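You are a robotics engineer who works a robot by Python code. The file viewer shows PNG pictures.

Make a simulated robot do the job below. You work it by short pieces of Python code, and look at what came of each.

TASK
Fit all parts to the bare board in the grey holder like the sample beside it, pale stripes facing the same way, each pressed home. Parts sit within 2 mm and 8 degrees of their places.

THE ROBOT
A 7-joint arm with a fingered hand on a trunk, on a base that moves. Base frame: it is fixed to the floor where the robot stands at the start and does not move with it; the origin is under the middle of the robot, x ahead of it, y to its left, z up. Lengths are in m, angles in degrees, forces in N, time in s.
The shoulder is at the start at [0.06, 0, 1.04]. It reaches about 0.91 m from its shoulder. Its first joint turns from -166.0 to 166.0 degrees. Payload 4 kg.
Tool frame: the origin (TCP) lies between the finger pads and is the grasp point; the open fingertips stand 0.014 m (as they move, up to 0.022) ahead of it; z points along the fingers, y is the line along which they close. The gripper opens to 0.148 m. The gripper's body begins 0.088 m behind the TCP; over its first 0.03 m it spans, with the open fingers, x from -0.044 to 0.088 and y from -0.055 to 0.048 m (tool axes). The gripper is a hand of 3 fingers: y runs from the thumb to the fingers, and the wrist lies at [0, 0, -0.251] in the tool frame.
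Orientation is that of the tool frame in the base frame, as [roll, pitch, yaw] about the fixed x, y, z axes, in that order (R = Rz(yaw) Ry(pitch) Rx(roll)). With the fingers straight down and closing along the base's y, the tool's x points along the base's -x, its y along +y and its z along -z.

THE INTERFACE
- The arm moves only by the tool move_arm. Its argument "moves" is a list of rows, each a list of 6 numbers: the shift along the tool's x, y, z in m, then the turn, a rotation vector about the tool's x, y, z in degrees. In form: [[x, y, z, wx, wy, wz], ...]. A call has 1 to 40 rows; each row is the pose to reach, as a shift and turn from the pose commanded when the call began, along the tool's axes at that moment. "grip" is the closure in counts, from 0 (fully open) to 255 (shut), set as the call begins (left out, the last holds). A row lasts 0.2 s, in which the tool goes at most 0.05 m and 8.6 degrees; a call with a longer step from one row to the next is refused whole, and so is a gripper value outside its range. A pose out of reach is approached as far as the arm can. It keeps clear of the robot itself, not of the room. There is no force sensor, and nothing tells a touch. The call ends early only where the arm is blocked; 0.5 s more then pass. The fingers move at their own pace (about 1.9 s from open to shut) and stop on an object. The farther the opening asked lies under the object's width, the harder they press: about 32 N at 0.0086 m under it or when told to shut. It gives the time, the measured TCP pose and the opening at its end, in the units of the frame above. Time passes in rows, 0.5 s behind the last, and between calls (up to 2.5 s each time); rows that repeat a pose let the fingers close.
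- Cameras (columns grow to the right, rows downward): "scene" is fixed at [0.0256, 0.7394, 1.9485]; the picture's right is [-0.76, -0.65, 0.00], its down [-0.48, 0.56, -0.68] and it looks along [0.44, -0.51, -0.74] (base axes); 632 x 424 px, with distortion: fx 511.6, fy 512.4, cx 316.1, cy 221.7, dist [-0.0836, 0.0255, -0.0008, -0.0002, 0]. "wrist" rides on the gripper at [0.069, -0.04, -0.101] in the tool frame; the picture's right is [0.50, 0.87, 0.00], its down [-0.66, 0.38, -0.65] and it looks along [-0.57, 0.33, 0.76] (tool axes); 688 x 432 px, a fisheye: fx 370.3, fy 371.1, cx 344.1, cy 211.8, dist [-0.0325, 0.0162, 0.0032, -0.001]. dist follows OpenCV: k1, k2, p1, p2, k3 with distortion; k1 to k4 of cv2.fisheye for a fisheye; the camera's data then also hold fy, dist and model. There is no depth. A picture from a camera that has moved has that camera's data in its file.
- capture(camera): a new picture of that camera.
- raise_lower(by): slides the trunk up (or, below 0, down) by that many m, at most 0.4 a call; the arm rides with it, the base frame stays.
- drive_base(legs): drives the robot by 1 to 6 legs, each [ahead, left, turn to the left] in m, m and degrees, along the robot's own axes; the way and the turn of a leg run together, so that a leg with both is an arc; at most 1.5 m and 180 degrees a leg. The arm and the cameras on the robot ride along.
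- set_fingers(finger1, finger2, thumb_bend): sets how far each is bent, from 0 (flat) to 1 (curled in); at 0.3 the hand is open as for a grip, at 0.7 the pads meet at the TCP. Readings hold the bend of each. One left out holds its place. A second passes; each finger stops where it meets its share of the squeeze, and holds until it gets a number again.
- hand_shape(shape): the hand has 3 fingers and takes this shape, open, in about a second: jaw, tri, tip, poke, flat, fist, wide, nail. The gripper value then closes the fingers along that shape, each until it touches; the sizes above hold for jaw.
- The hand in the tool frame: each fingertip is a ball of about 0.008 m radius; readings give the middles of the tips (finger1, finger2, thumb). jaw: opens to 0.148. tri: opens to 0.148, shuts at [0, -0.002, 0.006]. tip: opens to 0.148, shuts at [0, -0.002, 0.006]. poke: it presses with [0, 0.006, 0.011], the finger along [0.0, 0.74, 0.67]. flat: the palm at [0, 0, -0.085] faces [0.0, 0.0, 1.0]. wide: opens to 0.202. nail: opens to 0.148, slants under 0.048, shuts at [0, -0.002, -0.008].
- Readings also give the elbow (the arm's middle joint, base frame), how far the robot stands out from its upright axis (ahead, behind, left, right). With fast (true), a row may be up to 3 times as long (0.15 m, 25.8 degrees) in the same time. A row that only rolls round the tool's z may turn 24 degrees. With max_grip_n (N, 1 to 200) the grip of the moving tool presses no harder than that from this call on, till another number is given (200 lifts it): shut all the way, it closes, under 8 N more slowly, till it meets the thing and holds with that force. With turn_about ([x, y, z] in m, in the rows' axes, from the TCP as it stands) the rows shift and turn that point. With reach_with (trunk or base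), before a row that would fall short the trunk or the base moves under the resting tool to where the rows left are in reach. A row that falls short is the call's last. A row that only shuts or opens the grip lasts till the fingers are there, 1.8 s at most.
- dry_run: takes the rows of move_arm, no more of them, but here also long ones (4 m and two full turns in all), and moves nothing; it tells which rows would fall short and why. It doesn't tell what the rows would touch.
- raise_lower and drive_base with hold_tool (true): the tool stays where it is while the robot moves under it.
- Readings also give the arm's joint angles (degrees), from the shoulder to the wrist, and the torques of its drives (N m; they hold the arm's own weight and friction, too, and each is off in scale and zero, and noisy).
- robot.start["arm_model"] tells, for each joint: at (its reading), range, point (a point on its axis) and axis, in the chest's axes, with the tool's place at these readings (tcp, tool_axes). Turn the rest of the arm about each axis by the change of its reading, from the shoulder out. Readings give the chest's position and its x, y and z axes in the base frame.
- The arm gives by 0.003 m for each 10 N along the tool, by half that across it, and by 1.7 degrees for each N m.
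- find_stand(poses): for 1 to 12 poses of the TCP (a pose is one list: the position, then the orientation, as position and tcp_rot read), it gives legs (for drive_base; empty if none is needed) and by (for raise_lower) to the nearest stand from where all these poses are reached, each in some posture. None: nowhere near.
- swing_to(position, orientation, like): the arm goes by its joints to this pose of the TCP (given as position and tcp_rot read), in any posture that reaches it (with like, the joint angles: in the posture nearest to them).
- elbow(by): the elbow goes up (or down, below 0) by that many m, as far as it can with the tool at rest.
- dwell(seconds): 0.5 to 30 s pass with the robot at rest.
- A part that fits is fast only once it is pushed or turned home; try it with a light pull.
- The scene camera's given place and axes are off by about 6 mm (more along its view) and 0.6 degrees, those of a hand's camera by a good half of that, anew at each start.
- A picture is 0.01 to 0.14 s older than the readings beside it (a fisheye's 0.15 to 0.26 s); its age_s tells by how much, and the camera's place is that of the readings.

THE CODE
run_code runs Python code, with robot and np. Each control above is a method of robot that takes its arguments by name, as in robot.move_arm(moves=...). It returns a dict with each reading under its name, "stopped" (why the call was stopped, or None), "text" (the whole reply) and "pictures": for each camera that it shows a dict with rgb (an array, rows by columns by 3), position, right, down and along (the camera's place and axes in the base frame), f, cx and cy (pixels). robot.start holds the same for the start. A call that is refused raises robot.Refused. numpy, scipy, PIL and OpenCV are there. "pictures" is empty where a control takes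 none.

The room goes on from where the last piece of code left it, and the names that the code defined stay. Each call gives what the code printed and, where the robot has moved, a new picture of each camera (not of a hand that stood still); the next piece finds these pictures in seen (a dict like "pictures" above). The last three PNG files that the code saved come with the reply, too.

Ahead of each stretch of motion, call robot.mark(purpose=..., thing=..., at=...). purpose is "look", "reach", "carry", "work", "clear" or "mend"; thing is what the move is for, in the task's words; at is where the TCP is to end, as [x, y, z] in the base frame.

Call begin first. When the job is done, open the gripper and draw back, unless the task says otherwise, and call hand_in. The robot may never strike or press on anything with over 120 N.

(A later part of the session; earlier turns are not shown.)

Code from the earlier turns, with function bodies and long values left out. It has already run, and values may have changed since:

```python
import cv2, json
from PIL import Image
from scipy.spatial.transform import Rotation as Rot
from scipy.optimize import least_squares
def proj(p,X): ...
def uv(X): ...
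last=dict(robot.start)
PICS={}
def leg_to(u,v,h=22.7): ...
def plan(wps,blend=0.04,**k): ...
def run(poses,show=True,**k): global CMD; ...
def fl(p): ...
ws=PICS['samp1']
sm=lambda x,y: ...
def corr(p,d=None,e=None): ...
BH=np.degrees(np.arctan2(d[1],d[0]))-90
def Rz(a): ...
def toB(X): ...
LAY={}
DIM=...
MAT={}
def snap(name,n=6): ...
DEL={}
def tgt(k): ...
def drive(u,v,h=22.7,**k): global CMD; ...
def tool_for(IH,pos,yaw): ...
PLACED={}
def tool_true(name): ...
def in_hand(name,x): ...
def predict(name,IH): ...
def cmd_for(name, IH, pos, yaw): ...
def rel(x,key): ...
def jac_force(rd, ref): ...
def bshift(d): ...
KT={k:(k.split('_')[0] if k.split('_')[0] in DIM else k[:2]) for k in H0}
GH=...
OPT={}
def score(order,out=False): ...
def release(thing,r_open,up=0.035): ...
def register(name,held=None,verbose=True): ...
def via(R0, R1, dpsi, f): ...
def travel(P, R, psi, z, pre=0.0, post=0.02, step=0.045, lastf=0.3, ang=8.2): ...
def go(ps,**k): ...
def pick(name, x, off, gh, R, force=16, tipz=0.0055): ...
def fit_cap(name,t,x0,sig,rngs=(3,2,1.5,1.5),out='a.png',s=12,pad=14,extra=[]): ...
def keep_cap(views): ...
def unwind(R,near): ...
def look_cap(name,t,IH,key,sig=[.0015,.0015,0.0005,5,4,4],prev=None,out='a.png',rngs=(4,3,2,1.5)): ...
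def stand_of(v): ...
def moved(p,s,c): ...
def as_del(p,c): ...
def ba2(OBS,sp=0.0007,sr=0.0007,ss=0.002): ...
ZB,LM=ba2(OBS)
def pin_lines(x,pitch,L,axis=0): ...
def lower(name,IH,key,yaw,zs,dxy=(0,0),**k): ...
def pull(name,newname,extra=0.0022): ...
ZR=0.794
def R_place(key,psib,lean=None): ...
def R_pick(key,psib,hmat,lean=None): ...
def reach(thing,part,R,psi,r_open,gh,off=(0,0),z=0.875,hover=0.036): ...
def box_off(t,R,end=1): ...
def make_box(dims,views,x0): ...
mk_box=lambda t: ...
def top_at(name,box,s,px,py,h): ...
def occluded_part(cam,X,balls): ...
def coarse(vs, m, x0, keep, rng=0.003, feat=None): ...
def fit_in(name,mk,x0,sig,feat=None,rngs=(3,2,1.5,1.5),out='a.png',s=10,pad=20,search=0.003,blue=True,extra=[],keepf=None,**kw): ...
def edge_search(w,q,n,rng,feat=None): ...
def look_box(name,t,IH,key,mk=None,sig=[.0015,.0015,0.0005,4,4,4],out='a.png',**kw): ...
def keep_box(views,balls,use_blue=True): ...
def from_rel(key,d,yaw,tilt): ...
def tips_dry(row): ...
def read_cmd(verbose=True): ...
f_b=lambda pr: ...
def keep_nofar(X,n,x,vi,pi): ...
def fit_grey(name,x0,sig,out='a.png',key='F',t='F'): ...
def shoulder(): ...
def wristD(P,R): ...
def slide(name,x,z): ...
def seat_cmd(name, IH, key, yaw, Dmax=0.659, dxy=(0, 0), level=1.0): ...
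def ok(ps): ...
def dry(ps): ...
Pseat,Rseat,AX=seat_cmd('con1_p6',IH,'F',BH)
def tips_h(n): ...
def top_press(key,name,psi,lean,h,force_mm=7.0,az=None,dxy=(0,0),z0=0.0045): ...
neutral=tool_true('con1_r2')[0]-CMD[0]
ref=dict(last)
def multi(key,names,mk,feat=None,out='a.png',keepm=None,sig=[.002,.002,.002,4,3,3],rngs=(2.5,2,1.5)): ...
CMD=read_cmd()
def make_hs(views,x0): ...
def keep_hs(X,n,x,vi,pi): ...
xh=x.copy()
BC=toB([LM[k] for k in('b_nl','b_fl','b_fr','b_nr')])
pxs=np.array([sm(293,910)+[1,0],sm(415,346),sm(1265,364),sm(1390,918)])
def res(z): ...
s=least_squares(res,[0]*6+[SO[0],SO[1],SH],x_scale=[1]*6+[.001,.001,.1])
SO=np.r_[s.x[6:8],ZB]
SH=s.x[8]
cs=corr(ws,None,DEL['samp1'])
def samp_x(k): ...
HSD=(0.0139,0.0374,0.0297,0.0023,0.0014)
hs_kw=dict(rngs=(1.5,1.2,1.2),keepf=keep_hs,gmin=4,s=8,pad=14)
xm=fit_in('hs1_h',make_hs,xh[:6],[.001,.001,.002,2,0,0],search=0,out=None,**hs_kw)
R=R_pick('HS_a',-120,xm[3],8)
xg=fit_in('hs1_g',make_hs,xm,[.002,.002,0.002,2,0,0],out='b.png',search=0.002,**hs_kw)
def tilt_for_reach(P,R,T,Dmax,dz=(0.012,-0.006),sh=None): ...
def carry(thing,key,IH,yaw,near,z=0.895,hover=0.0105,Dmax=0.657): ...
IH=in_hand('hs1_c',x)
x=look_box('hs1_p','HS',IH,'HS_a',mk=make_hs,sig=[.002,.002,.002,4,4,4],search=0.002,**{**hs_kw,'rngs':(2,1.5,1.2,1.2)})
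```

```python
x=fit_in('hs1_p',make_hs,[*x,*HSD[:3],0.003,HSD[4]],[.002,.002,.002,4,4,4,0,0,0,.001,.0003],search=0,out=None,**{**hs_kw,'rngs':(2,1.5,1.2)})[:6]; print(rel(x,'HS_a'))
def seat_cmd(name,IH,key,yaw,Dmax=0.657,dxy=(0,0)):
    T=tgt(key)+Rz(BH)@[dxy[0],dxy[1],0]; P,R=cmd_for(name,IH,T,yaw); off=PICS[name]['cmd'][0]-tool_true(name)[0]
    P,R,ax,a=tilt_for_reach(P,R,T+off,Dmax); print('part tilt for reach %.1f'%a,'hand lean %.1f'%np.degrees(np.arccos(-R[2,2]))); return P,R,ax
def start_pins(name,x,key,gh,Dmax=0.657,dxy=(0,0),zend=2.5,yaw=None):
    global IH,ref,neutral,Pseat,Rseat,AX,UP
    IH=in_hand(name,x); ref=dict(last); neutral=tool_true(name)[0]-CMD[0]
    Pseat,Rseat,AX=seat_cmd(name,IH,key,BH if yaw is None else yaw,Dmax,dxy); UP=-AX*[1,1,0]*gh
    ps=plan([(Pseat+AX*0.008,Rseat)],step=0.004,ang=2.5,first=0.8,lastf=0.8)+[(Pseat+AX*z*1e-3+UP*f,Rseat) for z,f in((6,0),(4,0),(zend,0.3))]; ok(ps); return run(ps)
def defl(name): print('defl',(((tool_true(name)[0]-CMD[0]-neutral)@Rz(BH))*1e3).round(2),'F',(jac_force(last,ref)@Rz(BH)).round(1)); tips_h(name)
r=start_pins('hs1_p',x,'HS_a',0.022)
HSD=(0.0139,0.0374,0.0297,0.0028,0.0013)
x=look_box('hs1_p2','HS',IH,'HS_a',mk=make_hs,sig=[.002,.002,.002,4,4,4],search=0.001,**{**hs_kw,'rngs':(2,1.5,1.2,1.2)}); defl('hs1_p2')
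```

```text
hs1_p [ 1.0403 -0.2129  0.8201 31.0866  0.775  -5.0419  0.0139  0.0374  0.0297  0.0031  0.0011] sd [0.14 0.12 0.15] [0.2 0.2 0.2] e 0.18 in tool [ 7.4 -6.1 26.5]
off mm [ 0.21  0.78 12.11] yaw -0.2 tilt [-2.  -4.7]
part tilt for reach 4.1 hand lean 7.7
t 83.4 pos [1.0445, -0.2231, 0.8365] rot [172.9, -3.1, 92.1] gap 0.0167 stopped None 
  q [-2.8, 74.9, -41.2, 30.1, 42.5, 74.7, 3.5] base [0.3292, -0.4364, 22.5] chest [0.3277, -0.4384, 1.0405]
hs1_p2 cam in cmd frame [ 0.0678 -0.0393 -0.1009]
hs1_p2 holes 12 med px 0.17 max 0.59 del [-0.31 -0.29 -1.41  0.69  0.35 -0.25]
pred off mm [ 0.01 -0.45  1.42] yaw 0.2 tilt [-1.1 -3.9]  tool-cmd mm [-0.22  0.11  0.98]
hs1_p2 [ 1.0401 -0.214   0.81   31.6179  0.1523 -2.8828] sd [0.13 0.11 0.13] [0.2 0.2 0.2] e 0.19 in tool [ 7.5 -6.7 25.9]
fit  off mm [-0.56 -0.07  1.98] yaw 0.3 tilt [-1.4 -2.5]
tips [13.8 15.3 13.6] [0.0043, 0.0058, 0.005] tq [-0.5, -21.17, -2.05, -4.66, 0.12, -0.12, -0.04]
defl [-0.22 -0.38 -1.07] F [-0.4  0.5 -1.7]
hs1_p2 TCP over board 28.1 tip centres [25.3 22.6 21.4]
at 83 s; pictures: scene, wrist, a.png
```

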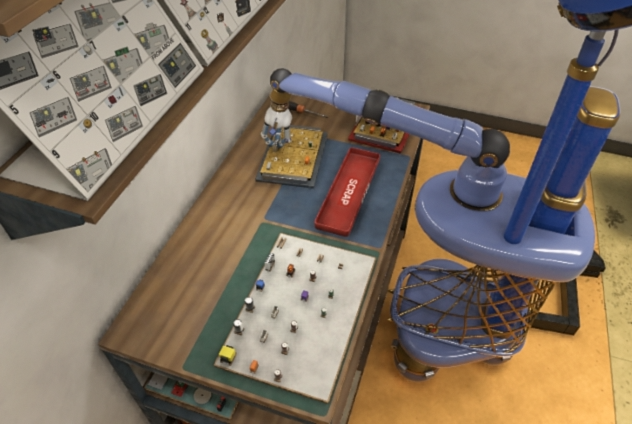

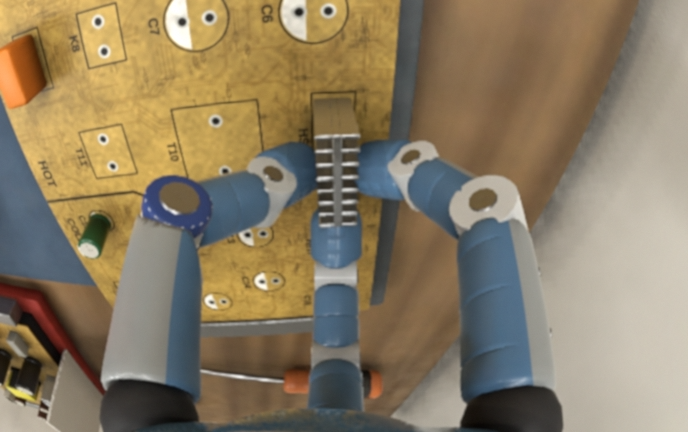

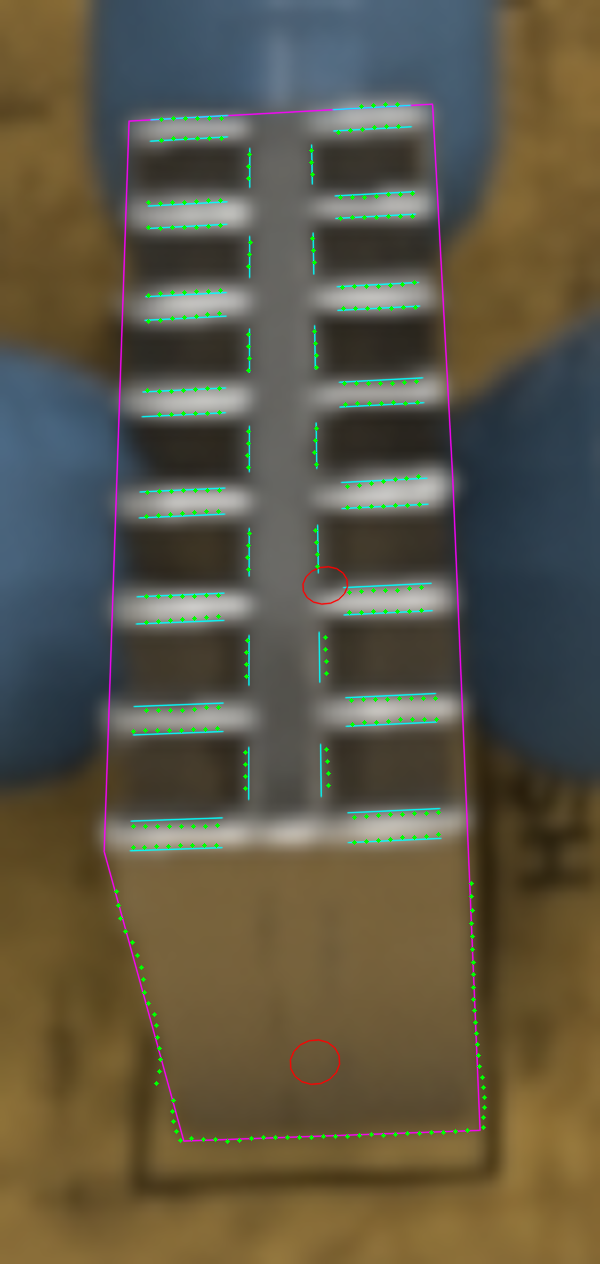

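```python
def press(thing,name,x,depth=5.5,force=18,nz=None,up=1.0,lat=(0,0)):
    # from the present pose: down by what is left plus the give of the arm
    global IH,neutral
    IH=in_hand(name,x); p,_=tool_true(name)
    if nz is not None: neutral[2]=nz*1e-3
    zt=p[2]-(x[2]-ZB)-neutral[2]-depth*1e-3; Pe=np.r_[(Pseat+UP*up+Rz(BH)@[lat[0],lat[1],0])[:2],zt]; P0=CMD[0].copy()
    robot.mark(purpose='work',thing=thing,at=fl(p-[0,0,x[2]-ZB]))
    ps=[(P0+(Pe-P0)*[min(1,1.6*f),min(1,1.6*f),f],CMD[1]) for f in(0.25,0.55,0.8,0.95,1,1.01)]; ok(ps)
    return run(ps,grip=255,max_grip_n=force)
r=press('heat sink','hs1_p2',x,nz=0.3)
x=look_box('hs1_p3','HS',IH,'HS_a',mk=make_hs,sig=[.002,.002,.002,4,4,4],search=0.002,**{**hs_kw,'rngs':(2,1.5,1.2,1.2)}); defl('hs1_p3')
```

```text
t 84.6 pos [1.0446, -0.2214, 0.8338] rot [172.8, -3.0, 92.2] gap 0.0172 stopped None 
  q [-2.1, 76.0, -41.1, 28.0, 42.4, 75.2, 4.1] base [0.3292, -0.4364, 22.5] chest [0.3277, -0.4395, 1.0406]
hs1_p3 cam in cmd frame [ 0.0691 -0.0393 -0.1057]
hs1_p3 holes 13 med px 0.16 max 0.63 del [-0.9  -0.25  0.26  1.24 -0.63  0.64]
pred off mm [ 0.57 -0.43 -1.32] yaw 0.4 tilt [-1.4 -2.6]  tool-cmd mm [-0.34  0.03  4.56]
hs1_p3 [ 1.0411 -0.2135  0.8081 32.3787 -0.1198 -1.4164] sd [0.13 0.11 0.12] [0.2 0.2 0.2] e 0.21 in tool [ 7.8 -6.7 24.5]
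fit  off mm [ 0.55 -0.13  0.1 ] yaw 1.1 tilt [-0.8 -1.1]
tips [14.5 14.2 13.8] [0.005, 0.0041, 0.0051] tq [-0.77, -15.48, -1.0, -3.0, 0.32, -0.39, 0.02]
defl [-0.35 -0.38  4.26] F [  2.4   0.3 -10.8]
hs1_p3 TCP over board 24.8 tip centres [21.4 21.  18. ]
at 85 s; pictures: scene, wrist, a.png
```

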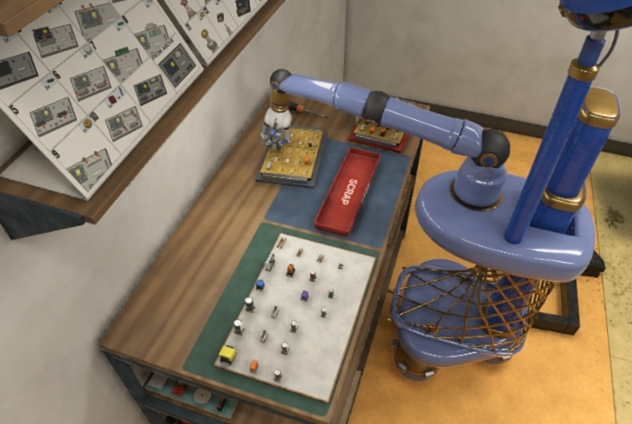

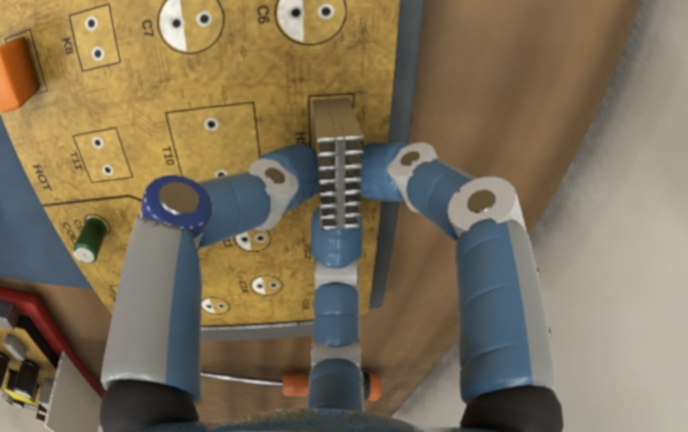

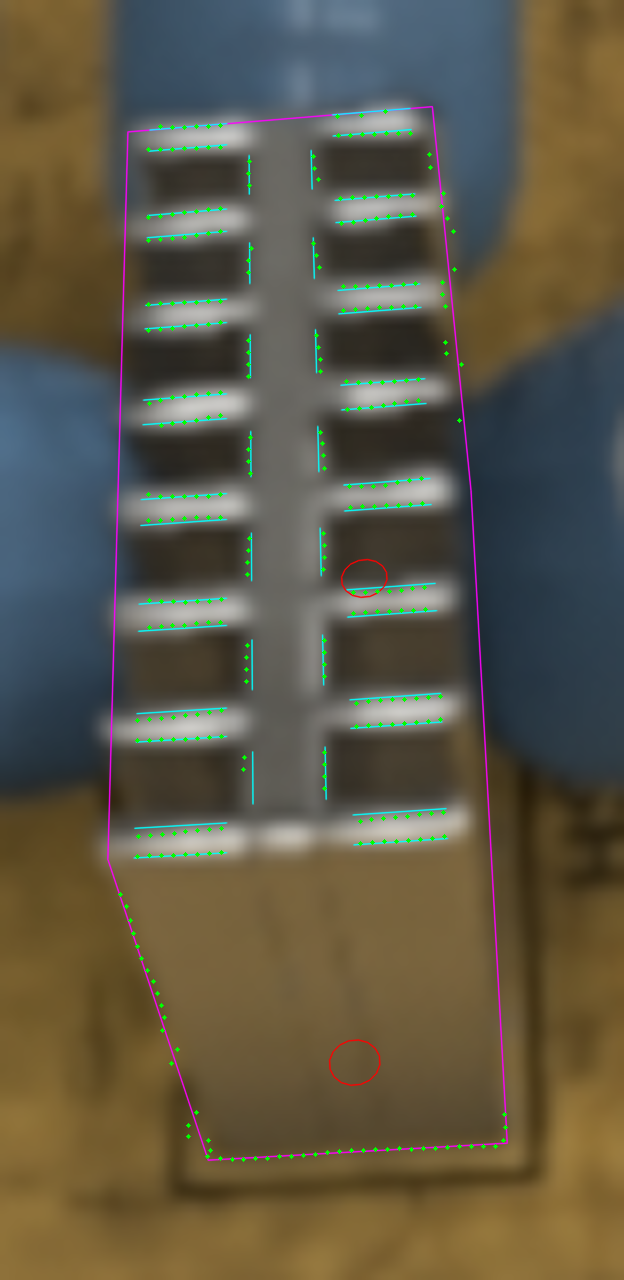

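```python
def pull_check(name,t,x,extra=2.6):
    zs=tool_true(name)[0].copy(); d=zs-CMD[0]-neutral; d=np.r_[0.5*d[:2],d[2]+extra*1e-3]; ps=[bshift(d*0.55),bshift(d),bshift(d)]; ok(ps); run(ps,show=False)
    n=name+'u'; w=snap(n); DEL[n]=np.zeros(6); register(n,(t,x)); rose=(tool_true(n)[0]-zs)[2]*1e3; print('rose %.2f'%rose); defl(n); return rose,n
def finish(thing,key,name,x,r_open,up=0.035,extra=2.6):
    t=KT[key]; rose,n=pull_check(name,t,x,extra)
    if rose>1.3: print('NOT HELD'); return False
    release(thing,r_open,up); PLACED[key]=(t,np.r_[tgt(key),BH,0,0]); m=name.split('_')[0]+'_r'; snap(m); DEL[m]=np.zeros(6); register(m); return m
m=finish('heat sink','HS_a','hs1_p3',x,0.022,up=0.03)
if m: x=fit_in(m,make_hs,PLACED['HS_a'][1],[.002,.002,.002,4,4,4],search=0.001,**{**hs_kw,'rngs':(2,1.5,1.2,1.2)}); print(rel(x,'HS_a'))
```

```text
hs1_p3u cam in cmd frame [ 0.0693 -0.0397 -0.1008]
hs1_p3u holes 13 med px 0.16 max 0.54 del [-0.69 -0.7   1.29  0.49  0.56 -0.46]
rose 0.78
defl [ 0.01 -0.31 -1.82] F [ 3.5 -0.3 -0.5]
hs1_p3u TCP over board 25.5 tip centres [22.1 21.7 18.7]
t 87.4 pos [1.045, -0.2223, 0.8646] rot [172.8, -2.8, 92.1] gap 0.0273 stopped None 
  q [-0.9, 74.4, -41.0, 24.5, 41.5, 79.3, 5.6] base [0.3292, -0.4364, 22.5] chest [0.3273, -0.4385, 1.039]
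hs1_r cam in cmd frame [ 0.0687 -0.0401 -0.0998]
hs1_r holes 10 med px 0.23 max 0.49 del [ 0.35  0.37 -0.68  0.08  0.13  0.22]
hs1_r [ 1.0409 -0.2135  0.8083 32.48   -0.5259 -1.157 ] sd [0.15 0.14 0.21] [0.2 0.2 0.3] e 0.23 in tool [  6.  -11.4  56.1]
off mm [ 0.43 -0.06  0.29] yaw 1.2 tilt [-1.1 -0.7]
at 87 s; pictures: scene, wrist, a.png
```

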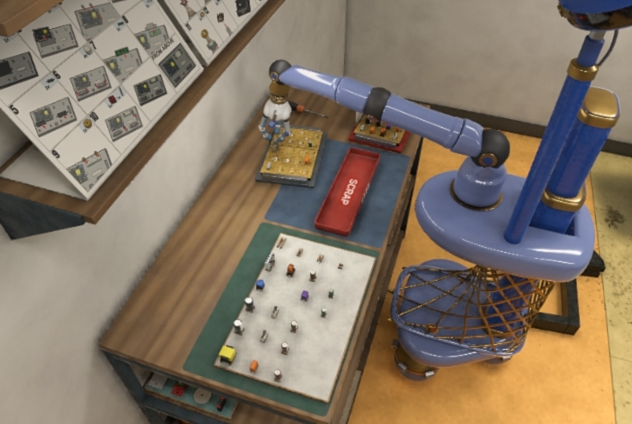

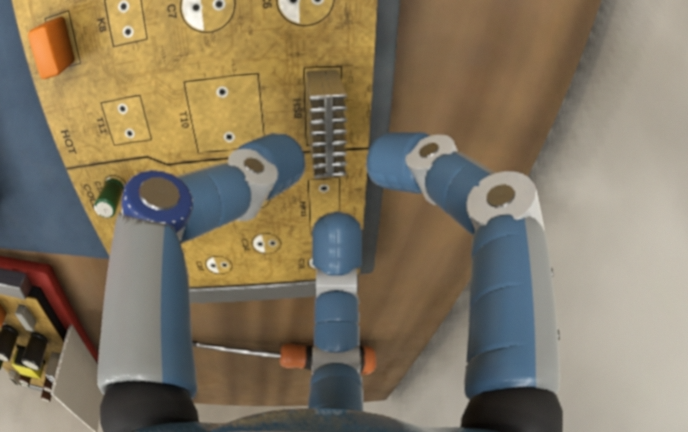

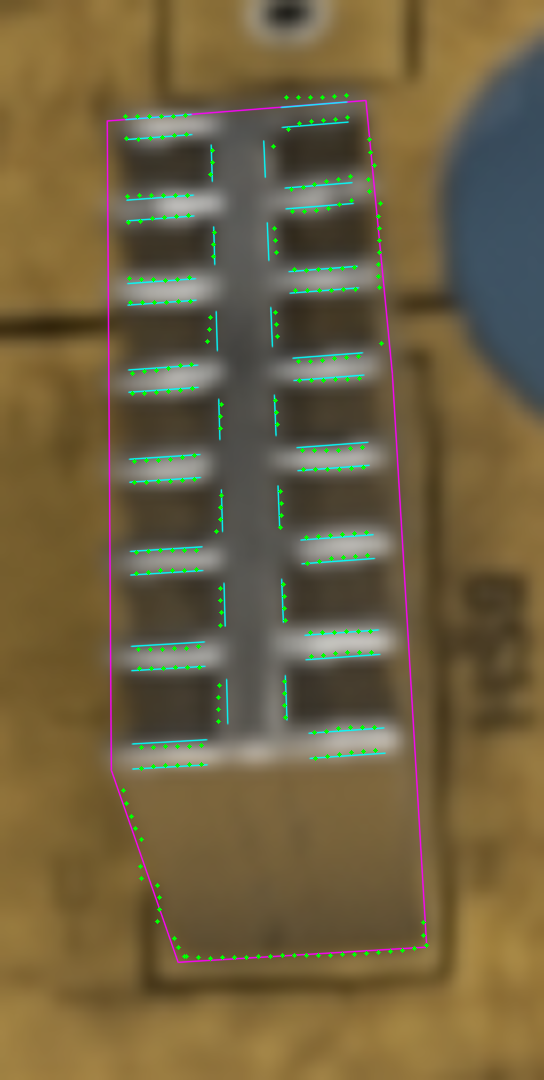

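```python
import inspect
Image.fromarray(cv2.resize(PICS['samp1']['rgb'],None,fx=2,fy=2,interpolation=cv2.INTER_CUBIC)[::-1,::-1]).save('a.png')
Image.fromarray(cv2.resize(PICS['hs1_r']['rgb'],None,fx=2,fy=2,interpolation=cv2.INTER_CUBIC)[::-1,::-1]).save('b.png')
sc=robot.capture(camera='scene')['pictures']['scene']
Image.fromarray(cv2.resize(sc['rgb'],None,fx=2.5,fy=2.5,interpolation=cv2.INTER_CUBIC)).save('c.png')
```

```text
at 87 s; pictures: a.png, b.png, c.png
```

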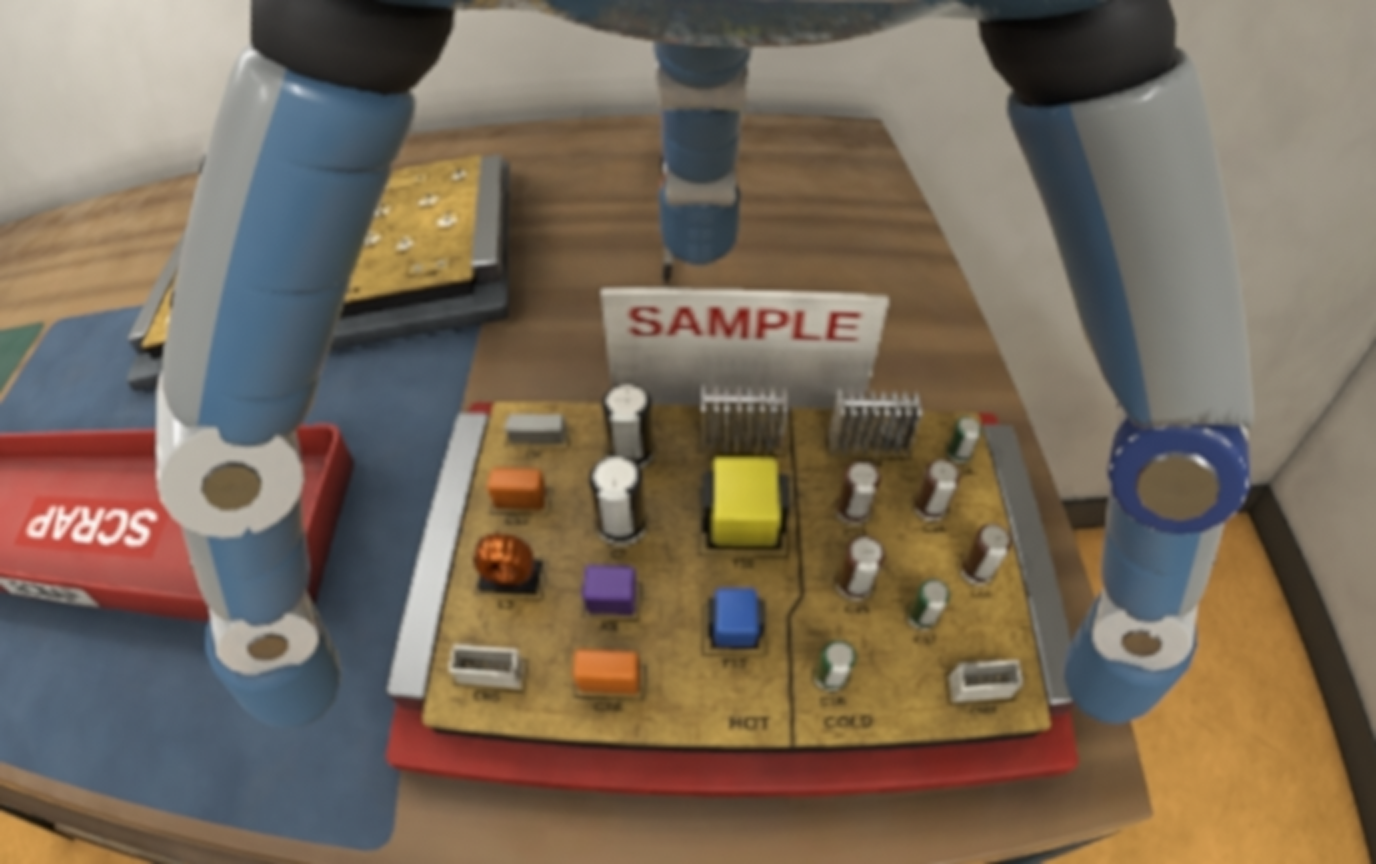

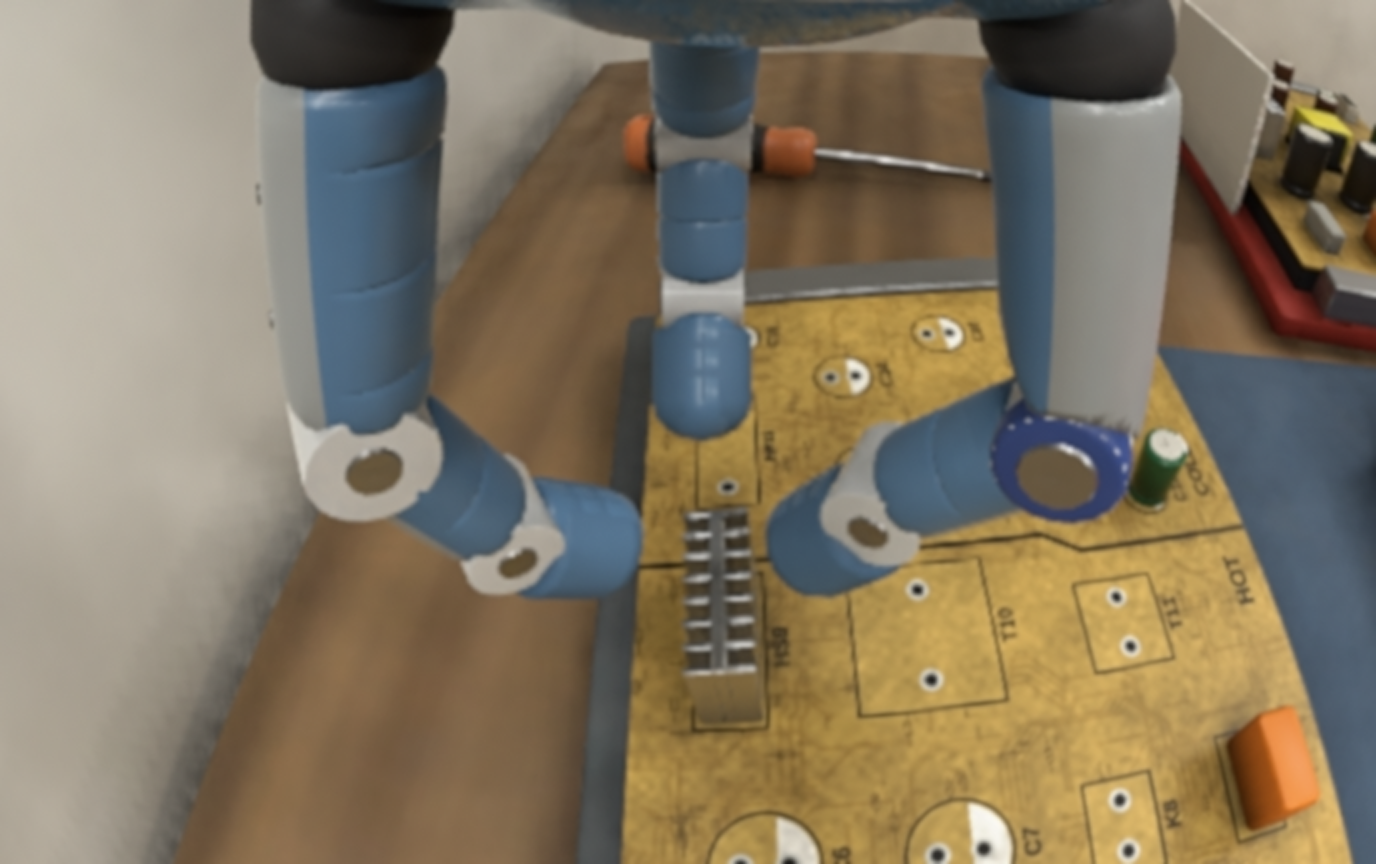

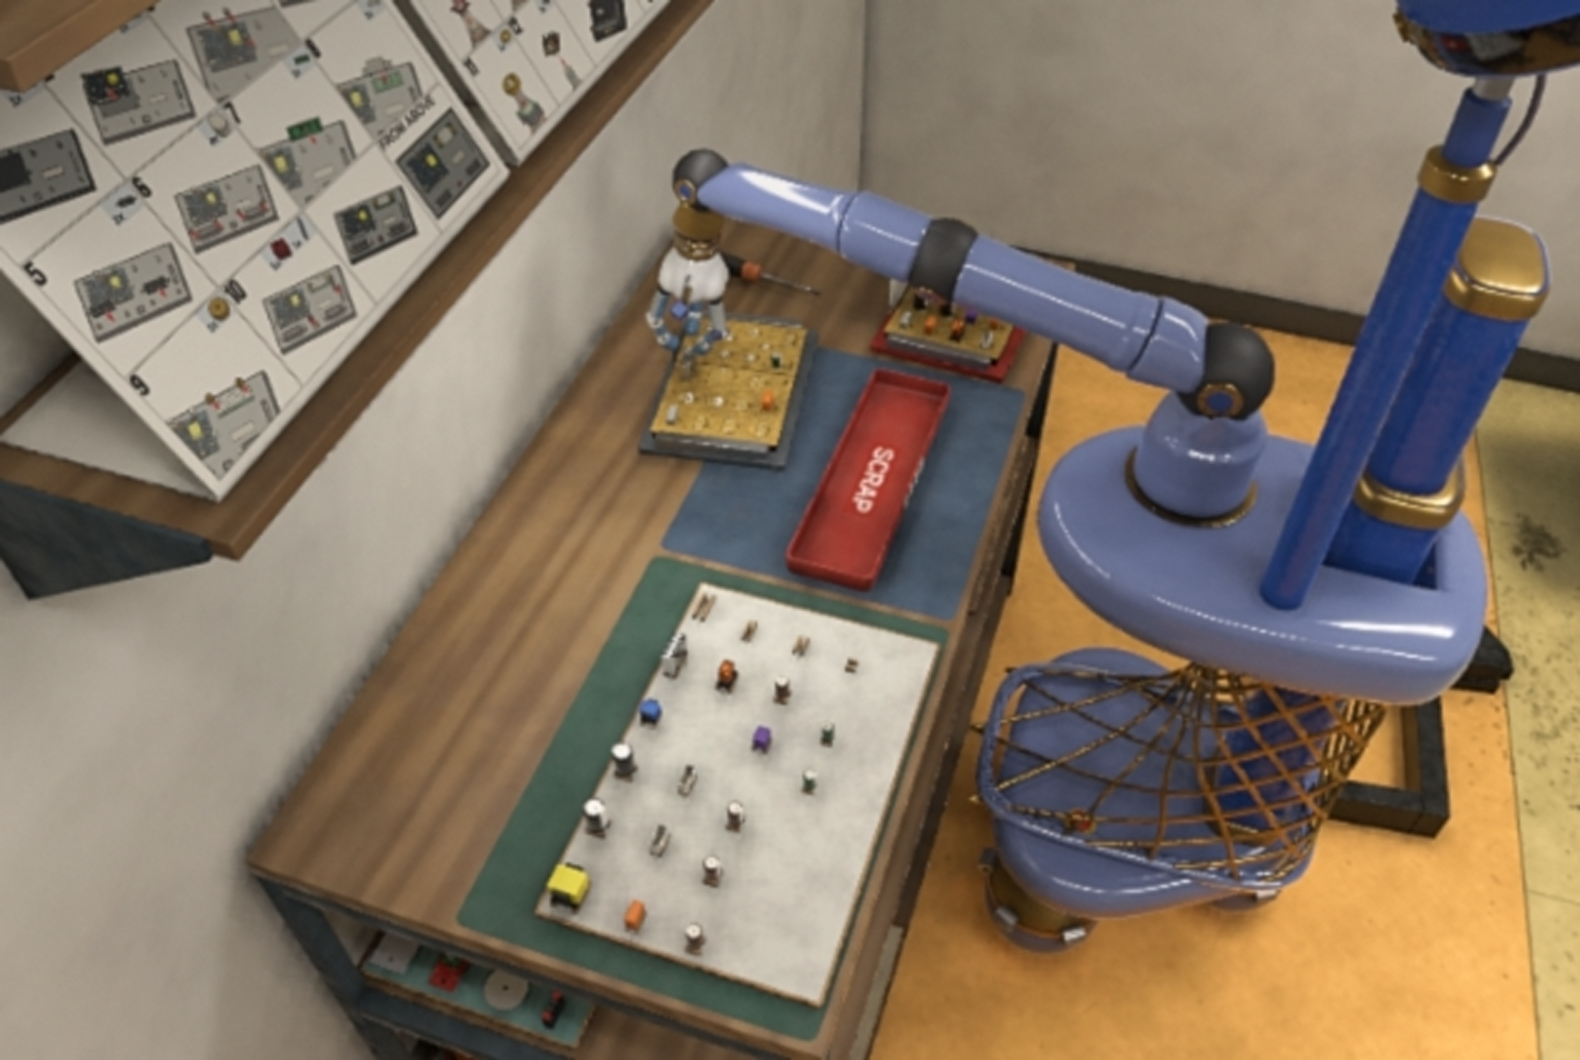

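```python
print('shoulder',shoulder(),uv(shoulder()), 'chest',uv(np.array(last['chest position'])))
su=uv(shoulder())[0][0]
def rng_v(X,D=0.655,lean=0):
    u,v=uv(X)[0][:2]; Dd=D+0.251*np.sin(np.radians(lean)); dv=np.sqrt(max(Dd**2-(u-su)**2,0)); return u,v,v-dv,v+dv
for k in LAY:
    if k in PLACED: continue
    u,v,a,b=rng_v(tgt(k)); print('%-7s u %.3f v %.3f  vmax %.3f (lean3 %.3f)'%(k,u,v,b,rng_v(tgt(k),lean=3)[3]))
for k in MAT:
    if k in('G1','or1','con1','hs1'): continue
    u,v,a,b=rng_v(MAT[k],0.65); print('%-7s u %.3f v %.3f  vmin %.3f (lean3 %.3f)'%(k,u,v,a,rng_v(MAT[k],0.65,lean=3)[2]))
print(OPT['CN1'], OPT['YEL'])
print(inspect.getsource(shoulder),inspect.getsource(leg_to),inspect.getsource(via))
```

```text
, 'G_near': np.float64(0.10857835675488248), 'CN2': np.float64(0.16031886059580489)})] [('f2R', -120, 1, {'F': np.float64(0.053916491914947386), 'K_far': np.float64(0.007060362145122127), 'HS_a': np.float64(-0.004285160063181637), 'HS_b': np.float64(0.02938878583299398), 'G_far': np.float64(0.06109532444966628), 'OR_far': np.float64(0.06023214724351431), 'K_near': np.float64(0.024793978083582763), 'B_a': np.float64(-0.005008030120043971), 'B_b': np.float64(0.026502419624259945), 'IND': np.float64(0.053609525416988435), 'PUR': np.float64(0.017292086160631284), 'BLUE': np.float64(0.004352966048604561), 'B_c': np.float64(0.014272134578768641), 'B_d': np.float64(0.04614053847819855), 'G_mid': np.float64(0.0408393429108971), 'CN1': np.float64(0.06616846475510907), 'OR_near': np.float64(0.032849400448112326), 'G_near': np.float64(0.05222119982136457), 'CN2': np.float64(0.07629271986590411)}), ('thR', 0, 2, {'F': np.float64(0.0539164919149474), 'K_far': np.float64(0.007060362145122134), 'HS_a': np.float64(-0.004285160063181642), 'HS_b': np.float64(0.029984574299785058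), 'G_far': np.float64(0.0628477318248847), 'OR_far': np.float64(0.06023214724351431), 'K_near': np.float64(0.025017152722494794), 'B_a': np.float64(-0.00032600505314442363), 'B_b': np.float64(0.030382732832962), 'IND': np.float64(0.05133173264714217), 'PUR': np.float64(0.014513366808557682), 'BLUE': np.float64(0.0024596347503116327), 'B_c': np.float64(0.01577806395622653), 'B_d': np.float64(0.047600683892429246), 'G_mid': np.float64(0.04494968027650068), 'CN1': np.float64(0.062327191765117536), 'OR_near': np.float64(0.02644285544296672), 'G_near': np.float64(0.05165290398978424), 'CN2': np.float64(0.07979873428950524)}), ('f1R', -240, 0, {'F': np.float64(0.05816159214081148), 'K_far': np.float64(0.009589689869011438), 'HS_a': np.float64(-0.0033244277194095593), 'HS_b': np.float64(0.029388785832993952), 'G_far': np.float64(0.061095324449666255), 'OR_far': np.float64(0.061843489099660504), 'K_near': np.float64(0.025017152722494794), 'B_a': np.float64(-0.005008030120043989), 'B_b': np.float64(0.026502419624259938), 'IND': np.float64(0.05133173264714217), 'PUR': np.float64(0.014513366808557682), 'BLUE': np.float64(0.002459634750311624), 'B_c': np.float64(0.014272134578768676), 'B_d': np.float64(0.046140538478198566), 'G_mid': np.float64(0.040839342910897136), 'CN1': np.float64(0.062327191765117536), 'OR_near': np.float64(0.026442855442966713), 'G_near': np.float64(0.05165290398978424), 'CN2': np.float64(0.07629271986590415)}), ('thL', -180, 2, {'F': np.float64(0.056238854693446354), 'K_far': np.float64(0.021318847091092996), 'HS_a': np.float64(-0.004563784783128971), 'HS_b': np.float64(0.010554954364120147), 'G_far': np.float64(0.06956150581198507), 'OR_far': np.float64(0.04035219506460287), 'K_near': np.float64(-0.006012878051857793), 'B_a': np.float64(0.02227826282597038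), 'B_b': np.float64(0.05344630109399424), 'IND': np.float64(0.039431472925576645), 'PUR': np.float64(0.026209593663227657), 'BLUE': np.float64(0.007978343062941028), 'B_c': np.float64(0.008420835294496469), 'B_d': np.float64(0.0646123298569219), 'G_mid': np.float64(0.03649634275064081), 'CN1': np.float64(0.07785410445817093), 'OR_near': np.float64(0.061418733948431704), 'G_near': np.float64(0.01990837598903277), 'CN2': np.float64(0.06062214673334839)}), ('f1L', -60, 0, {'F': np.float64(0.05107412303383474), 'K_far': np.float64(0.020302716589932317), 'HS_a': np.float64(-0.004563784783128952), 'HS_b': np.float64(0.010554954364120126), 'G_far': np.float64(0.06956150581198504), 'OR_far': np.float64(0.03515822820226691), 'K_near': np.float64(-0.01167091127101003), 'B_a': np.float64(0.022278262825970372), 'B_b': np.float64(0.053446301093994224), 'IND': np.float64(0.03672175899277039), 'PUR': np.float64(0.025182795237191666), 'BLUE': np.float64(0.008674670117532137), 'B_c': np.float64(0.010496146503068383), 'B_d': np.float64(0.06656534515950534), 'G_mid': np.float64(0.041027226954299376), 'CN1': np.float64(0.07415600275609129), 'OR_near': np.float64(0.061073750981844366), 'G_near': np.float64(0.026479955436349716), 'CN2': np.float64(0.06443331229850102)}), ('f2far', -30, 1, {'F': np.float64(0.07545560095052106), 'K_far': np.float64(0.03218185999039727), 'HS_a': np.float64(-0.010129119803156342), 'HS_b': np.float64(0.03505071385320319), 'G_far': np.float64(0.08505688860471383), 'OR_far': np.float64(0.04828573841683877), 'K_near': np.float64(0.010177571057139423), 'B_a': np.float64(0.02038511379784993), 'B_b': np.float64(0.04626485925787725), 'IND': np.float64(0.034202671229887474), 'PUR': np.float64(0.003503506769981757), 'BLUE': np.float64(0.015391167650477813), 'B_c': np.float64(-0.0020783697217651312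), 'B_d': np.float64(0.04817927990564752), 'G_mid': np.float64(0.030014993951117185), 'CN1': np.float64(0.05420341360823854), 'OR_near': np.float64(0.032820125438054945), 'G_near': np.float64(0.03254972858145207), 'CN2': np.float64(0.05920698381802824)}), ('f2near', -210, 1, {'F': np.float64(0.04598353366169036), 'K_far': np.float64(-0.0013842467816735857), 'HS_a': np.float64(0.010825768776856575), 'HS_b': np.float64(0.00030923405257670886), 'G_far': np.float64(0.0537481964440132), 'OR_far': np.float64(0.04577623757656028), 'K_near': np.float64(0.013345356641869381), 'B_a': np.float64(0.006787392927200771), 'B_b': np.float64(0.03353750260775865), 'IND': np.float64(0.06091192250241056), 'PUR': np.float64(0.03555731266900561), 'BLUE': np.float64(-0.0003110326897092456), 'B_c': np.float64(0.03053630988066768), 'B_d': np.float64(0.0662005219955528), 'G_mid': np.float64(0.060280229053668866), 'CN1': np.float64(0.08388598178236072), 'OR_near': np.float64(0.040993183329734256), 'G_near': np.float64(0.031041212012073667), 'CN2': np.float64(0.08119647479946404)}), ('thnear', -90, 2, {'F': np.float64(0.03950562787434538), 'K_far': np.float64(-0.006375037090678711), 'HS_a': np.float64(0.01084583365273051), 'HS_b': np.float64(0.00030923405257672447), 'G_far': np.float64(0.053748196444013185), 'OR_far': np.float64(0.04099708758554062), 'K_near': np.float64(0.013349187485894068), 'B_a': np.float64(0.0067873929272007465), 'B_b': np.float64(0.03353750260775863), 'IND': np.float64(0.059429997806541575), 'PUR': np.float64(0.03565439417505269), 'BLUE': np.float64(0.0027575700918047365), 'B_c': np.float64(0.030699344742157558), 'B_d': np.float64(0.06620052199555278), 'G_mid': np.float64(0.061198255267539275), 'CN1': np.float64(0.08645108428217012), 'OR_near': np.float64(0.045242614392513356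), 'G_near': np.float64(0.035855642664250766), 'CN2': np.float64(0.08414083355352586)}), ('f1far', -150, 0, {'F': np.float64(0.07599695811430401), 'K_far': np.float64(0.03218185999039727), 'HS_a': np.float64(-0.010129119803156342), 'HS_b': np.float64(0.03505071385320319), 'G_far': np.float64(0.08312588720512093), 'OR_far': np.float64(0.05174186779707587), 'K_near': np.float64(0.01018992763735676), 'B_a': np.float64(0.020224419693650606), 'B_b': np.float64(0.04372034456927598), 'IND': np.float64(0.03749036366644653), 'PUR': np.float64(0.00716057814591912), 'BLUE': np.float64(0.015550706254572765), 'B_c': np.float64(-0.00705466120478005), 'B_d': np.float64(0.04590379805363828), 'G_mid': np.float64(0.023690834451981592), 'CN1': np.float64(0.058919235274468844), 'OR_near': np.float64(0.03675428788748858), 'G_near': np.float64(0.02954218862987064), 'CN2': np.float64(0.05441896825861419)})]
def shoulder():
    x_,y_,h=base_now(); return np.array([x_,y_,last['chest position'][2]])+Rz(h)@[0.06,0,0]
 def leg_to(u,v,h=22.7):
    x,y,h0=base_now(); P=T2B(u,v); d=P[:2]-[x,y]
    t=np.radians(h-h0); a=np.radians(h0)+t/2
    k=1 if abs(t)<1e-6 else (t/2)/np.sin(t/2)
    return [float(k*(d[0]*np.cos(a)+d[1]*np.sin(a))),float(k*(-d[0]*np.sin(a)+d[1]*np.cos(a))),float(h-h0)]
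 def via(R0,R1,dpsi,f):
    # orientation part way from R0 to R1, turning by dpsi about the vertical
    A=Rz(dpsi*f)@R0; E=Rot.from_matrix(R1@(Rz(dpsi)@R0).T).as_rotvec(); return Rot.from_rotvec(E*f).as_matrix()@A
at 87 s; pictures: none, as the robot has not moved
```

```python
print('shoulder',shoulder(),uv(shoulder()), 'chest',uv(np.array(last['chest position'])))
for k in LAY:
    if k in PLACED: continue
    u,v,a,b=rng_v(tgt(k)); print('%-7s u %.3f v %.3f  vmax %.3f (lean3 %.3f)'%(k,u,v,b,rng_v(tgt(k),lean=3)[3]))
for k in MAT:
    if k in('G1','or1','con1','hs1'): continue
    u,v,a,b=rng_v(MAT[k],0.65); print('%-7s u %.3f v %.3f  vmin %.3f (lean3 %.3f)'%(k,u,v,a,rng_v(MAT[k],0.65,lean=3)[2]))
print(last['joint angles'],last['stands out'])
```

```text
shoulder [ 0.3826 -0.4153  1.039 ] [[ 0.1927 -0.5308  1.039 ]] chest [[ 0.1327 -0.5308  1.039 ]]
K_far   u 0.863 v -0.548  vmax -0.548 (lean3 -0.548)
HS_b    u 0.887 v -0.660  vmax -0.660 (lean3 -0.660)
G_far   u 0.889 v -0.706  vmax -0.706 (lean3 -0.706)
OR_far  u 0.825 v -0.505  vmax -0.336 (lean3 -0.291)
K_near  u 0.822 v -0.553  vmax -0.373 (lean3 -0.330)
YEL     u 0.832 v -0.605  vmax -0.463 (lean3 -0.411)
B_a     u 0.847 v -0.654  vmax -0.626 (lean3 -0.519)
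B_b     u 0.854 v -0.690  vmax -0.690 (lean3 -0.598)
IND     u 0.786 v -0.513  vmax -0.236 (lean3 -0.206)
PUR     u 0.784 v -0.558  vmax -0.277 (lean3 -0.247)
BLUE    u 0.780 v -0.609  vmax -0.319 (lean3 -0.290)
B_c     u 0.809 v -0.656  vmax -0.434 (lean3 -0.398)
B_d     u 0.823 v -0.712  vmax -0.534 (lean3 -0.491)
G_mid   u 0.797 v -0.686  vmax -0.434 (lean3 -0.402)
CN1     u 0.742 v -0.517  vmax -0.161 (lean3 -0.137)
CN2     u 0.767 v -0.712  vmax -0.396 (lean3 -0.370)
G2      u 0.518 v -0.087  vmin -0.650 (lean3 -0.665)
G3      u 0.518 v -0.023  vmin -0.586 (lean3 -0.601)
B1      u 0.583 v -0.126  vmin -0.645 (lean3 -0.662)
pur     u 0.583 v -0.060  vmin -0.580 (lean3 -0.596)
B2      u 0.576 v 0.040  vmin -0.485 (lean3 -0.501)
B3      u 0.577 v 0.107  vmin -0.417 (lean3 -0.434)
hs2     u 0.713 v -0.133  vmin -0.522 (lean3 -0.544)
blue    u 0.714 v -0.052  vmin -0.440 (lean3 -0.462)
K1      u 0.712 v 0.020  vmin -0.372 (lean3 -0.393)
K2      u 0.709 v 0.090  vmin -0.305 (lean3 -0.326)
yel     u 0.705 v 0.172  vmin -0.228 (lean3 -0.249)
or2     u 0.631 v 0.175  vmin -0.305 (lean3 -0.323)
con2    u 0.640 v 0.012  vmin -0.460 (lean3 -0.477)
con3    u 0.640 v 0.088  vmin -0.383 (lean3 -0.401)
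ind     u 0.643 v -0.127  vmin -0.596 (lean3 -0.614)
B4      u 0.570 v 0.181  vmin -0.348 (lean3 -0.364)
[-0.9, 74.4, -41.0, 24.5, 41.5, 79.3, 5.6] [0.795, 0.292, 0.335, 0.292]
at 87 s; pictures: none, as the robot has not moved
```

```python
import itertools
pre=['HS_a','G_near','F']
print({k:len(OPT[k]) for k in OPT})
print([ (o[0],o[1]) for o in OPT['B_a']][:80])
res_=[]
for A in itertools.permutations(['CN1','OR_far','IND','PUR']):
    res_.append((score(pre+list(A)+['YEL','BLUE']),A))
res_.sort(); 
for s,A in res_[:4]: print(round(s,1),score(pre+list(A)+['YEL','BLUE'],True)[3:])
A=list(res_[0][1]); out=[]
for Bs in itertools.permutations(['B_a','B_b','B_d']):
  for C in itertools.permutations(['HS_b','G_far',Bs[1]]):
    for Bq in itertools.permutations(['BLUE','CN2','B_c']):
      for Ks in (['K_near',Bs[2],'K_far'],['K_far','K_near',Bs[2]]):
        base=A+['YEL']+list(Bq)+[Bs[0]]+list(C)+Ks
        for i in range(5,len(base)+1):
            o=base[:i]+['G_mid']+base[i:]; out.append((score(pre+o),o))
out.sort(key=lambda t:t[0])
for s,o in out[:3]+out[20:21]: print(round(s,1),[(a,b,float(c)) for a,b,c in score(pre+o,True)[3:]])
old=['CN1','YEL','OR_far','BLUE','HS_b','CN2','B_c','IND','B_a','G_far','B_b','PUR','K_near','B_d','K_far','G_mid']
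print(round(score(pre+old),1),[(a,b,float(c)) for a,b,c in score(pre+old,True)[3:]])
```

```text
{'F': 5, 'K_far': 32, 'HS_a': 5, 'HS_b': 5, 'G_far': 32, 'OR_far': 5, 'K_near': 32, 'YEL': 9, 'B_a': 32, 'B_b': 32, 'IND': 5, 'PUR': 9, 'BLUE': 9, 'B_c': 32, 'B_d': 32, 'G_mid': 32, 'CN1': 5, 'OR_near': 5, 'G_near': 32, 'CN2': 5}
[('-180', -180), ('-175', -175), ('-170', -170), ('-165', -165), ('-160', -160), ('-155', -155), ('-150', -150), ('-145', -145), ('-140', -140), ('-135', -135), ('-130', -130), ('-125', -125), ('-120', -120), ('-115', -115), ('-110', -110), ('-105', -105), ('-100', -100), ('-95', -95), ('-90', -90), ('-85', -85), ('-80', -80), ('-75', -75), ('-70', -70), ('-65', -65), ('-60', -60), ('-55', -55), ('-50', -50), ('-45', -45), ('-40', -40), ('-35', -35), ('-30', -30), ('-25', -25)]
13.5 [('CN1', 'thL', 20), ('OR_far', 'f1R', np.float64(5.7)), ('IND', 'f1R', np.float64(2.4)), ('PUR', 'f1far', np.float64(7.4)), ('YEL', 'f2near', np.float64(10.8)), ('BLUE', 'f2near', np.float64(3.7))]
13.5 [('OR_far', 'f1R', np.float64(5.7)), ('CN1', 'thL', 20), ('IND', 'f1R', np.float64(2.4)), ('PUR', 'f1far', np.float64(7.4)), ('YEL', 'f2near', np.float64(10.8)), ('BLUE', 'f2near', np.float64(3.7))]
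35.0 [('OR_far', 'f1R', np.float64(5.7)), ('PUR', 'f2far', np.float64(9.4)), ('CN1', 'thL', np.float64(14.7)), ('IND', 'f1L', np.float64(-1.6)), ('YEL', 'f2near', np.float64(10.8)), ('BLUE', 'f2near', np.float64(3.7))]
35.0 [('PUR', 'f2far', np.float64(9.4)), ('CN1', 'thL', np.float64(14.7)), ('OR_far', 'f1R', np.float64(5.7)), ('IND', 'f1L', np.float64(-1.6)), ('YEL', 'f2near', np.float64(10.8)), ('BLUE', 'f2near', np.float64(3.7))]
28.6 [('CN1', 'thL', 20.0), ('OR_far', 'f1R', 5.7), ('IND', 'f1R', 2.4), ('PUR', 'f1far', 7.4), ('YEL', 'f2near', 10.8), ('BLUE', 'f2near', 3.7), ('CN2', 'f2R', 20.0), ('B_c', '-155', 12.3), ('G_mid', '-145', 8.5), ('B_d', '-95', 13.2), ('HS_b', 'f2R', 20.0), ('G_far', '-130', 11.2), ('B_a', '-120', 1.8), ('K_near', '-170', 10.3), ('B_b', '-90', 2.6), ('K_far', '-45', 9.0)]
28.6 [('CN1', 'thL', 20.0), ('OR_far', 'f1R', 5.7), ('IND', 'f1R', 2.4), ('PUR', 'f1far', 7.4), ('YEL', 'f2near', 10.8), ('BLUE', 'f2near', 3.7), ('CN2', 'f2R', 20.0), ('B_c', '-155', 12.3), ('B_d', '-180', 14.1), ('G_mid', '-145', 8.5), ('HS_b', 'f2R', 20.0), ('G_far', '-130', 11.2), ('B_a', '-120', 1.8), ('K_near', '-170', 10.3), ('B_b', '-90', 2.6), ('K_far', '-45', 9.0)]
28.6 [('CN1', 'thL', 20.0), ('OR_far', 'f1R', 5.7), ('IND', 'f1R', 2.4), ('PUR', 'f1far', 7.4), ('YEL', 'f2near', 10.8), ('BLUE', 'f2near', 3.7), ('CN2', 'f2R', 20.0), ('B_c', '-155', 12.3), ('B_d', '-180', 14.1), ('HS_b', 'f2R', 20.0), ('G_mid', '-145', 8.5), ('G_far', '-130', 11.2), ('B_a', '-120', 1.8), ('K_near', '-170', 10.3), ('B_b', '-90', 2.6), ('K_far', '-45', 9.0)]
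28.6 [('CN1', 'thL', 20.0), ('OR_far', 'f1R', 5.7), ('IND', 'f1R', 2.4), ('PUR', 'f1far', 7.4), ('YEL', 'f2near', 10.8), ('CN2', 'f2R', 20.0), ('BLUE', 'f2near', 3.7), ('B_c', '-155', 12.3), ('B_d', '-180', 14.1), ('HS_b', 'f2R', 20.0), ('G_far', '-130', 11.2), ('B_a', '-120', 1.8), ('G_mid', '-145', 8.5), ('K_near', '-170', 10.3), ('B_b', '-90', 2.6), ('K_far', '-45', 9.0)]
25.8 [('CN1', 'thL', 20.0), ('YEL', 'f2near', 10.8), ('OR_far', 'f1R', 5.7), ('BLUE', 'f2near', 12.5), ('HS_b', 'f2R', 20.0), ('CN2', 'f2R', 20.0), ('B_c', '-155', 12.3), ('IND', 'f1R', 2.4), ('B_a', '-120', 1.8), ('G_far', '-130', 11.2), ('B_b', '-90', 3.2), ('PUR', 'f2far', 3.6), ('K_near', '-170', 10.3), ('B_d', '-180', 14.1), ('K_far', '-45', 9.0), ('G_mid', '-145', 8.5)]
at 87 s; pictures: none, as the robot has not moved
```

```python
tips_h('hs1_r')
GH.update(CN=0.0135,BLUE=0.0145,PUR=0.0145,OR=0.0145)
R=R_pick('CN1',-180,21.7,0); off=box_off('CN',R,2); print(off)
robot.mark(purpose='reach',thing='white connector',at=fl(np.r_[MAT['con3'][:2]+off,ZR+0.019]))
drive(0.133,-0.32); CMD=read_cmd()
w=reach('white connector','con3',R,21.7-180,0.021,GH['CN'],off,z=0.88)
print(last['joint angles'])
Image.fromarray(cv2.resize(w['rgb'],None,fx=2,fy=2,interpolation=cv2.INTER_CUBIC)[::-1,::-1]).save('a.png')
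```

```text
hs1_r TCP over board 56.9 tip centres [52.5 50.8 48.2]
[-0.0022  0.0055]
t 89.5 pos [0.9657, -0.0282, 0.8665] rot [172.8, -3.1, 92.2] gap 0.0273 stopped None 
  q [-0.9, 74.5, -41.0, 24.4, 41.5, 79.3, 5.6] base [0.2461, -0.2468, 22.6] chest [0.2476, -0.2437, 1.0402]
base uv [ 0.1344 -0.3204  1.0402] 22.687739944520537 [0.795, 0.291, 0.335, 0.327]
cmd [ 0.9646 -0.0284  0.8653] res 0.0006 vs CMD mm [-1.12 -0.13  0.21] [ 0.   -0.02 -0.05]
t 92.8 pos [0.5555, 0.3326, 0.8477] rot [180.0, 0.0, 21.7] gap 0.0259 stopped None 
  q [-65.1, 65.6, -52.1, 58.3, 48.1, 75.1, 111.9] base [0.2462, -0.2472, 22.6] chest [0.2476, -0.2442, 1.0407]
con3_h cam in cmd frame [ 0.0685 -0.0377 -0.0982]
[-65.1, 65.6, -52.1, 58.3, 48.1, 75.1, 111.9]
at 93 s; pictures: scene, wrist, a.png
```

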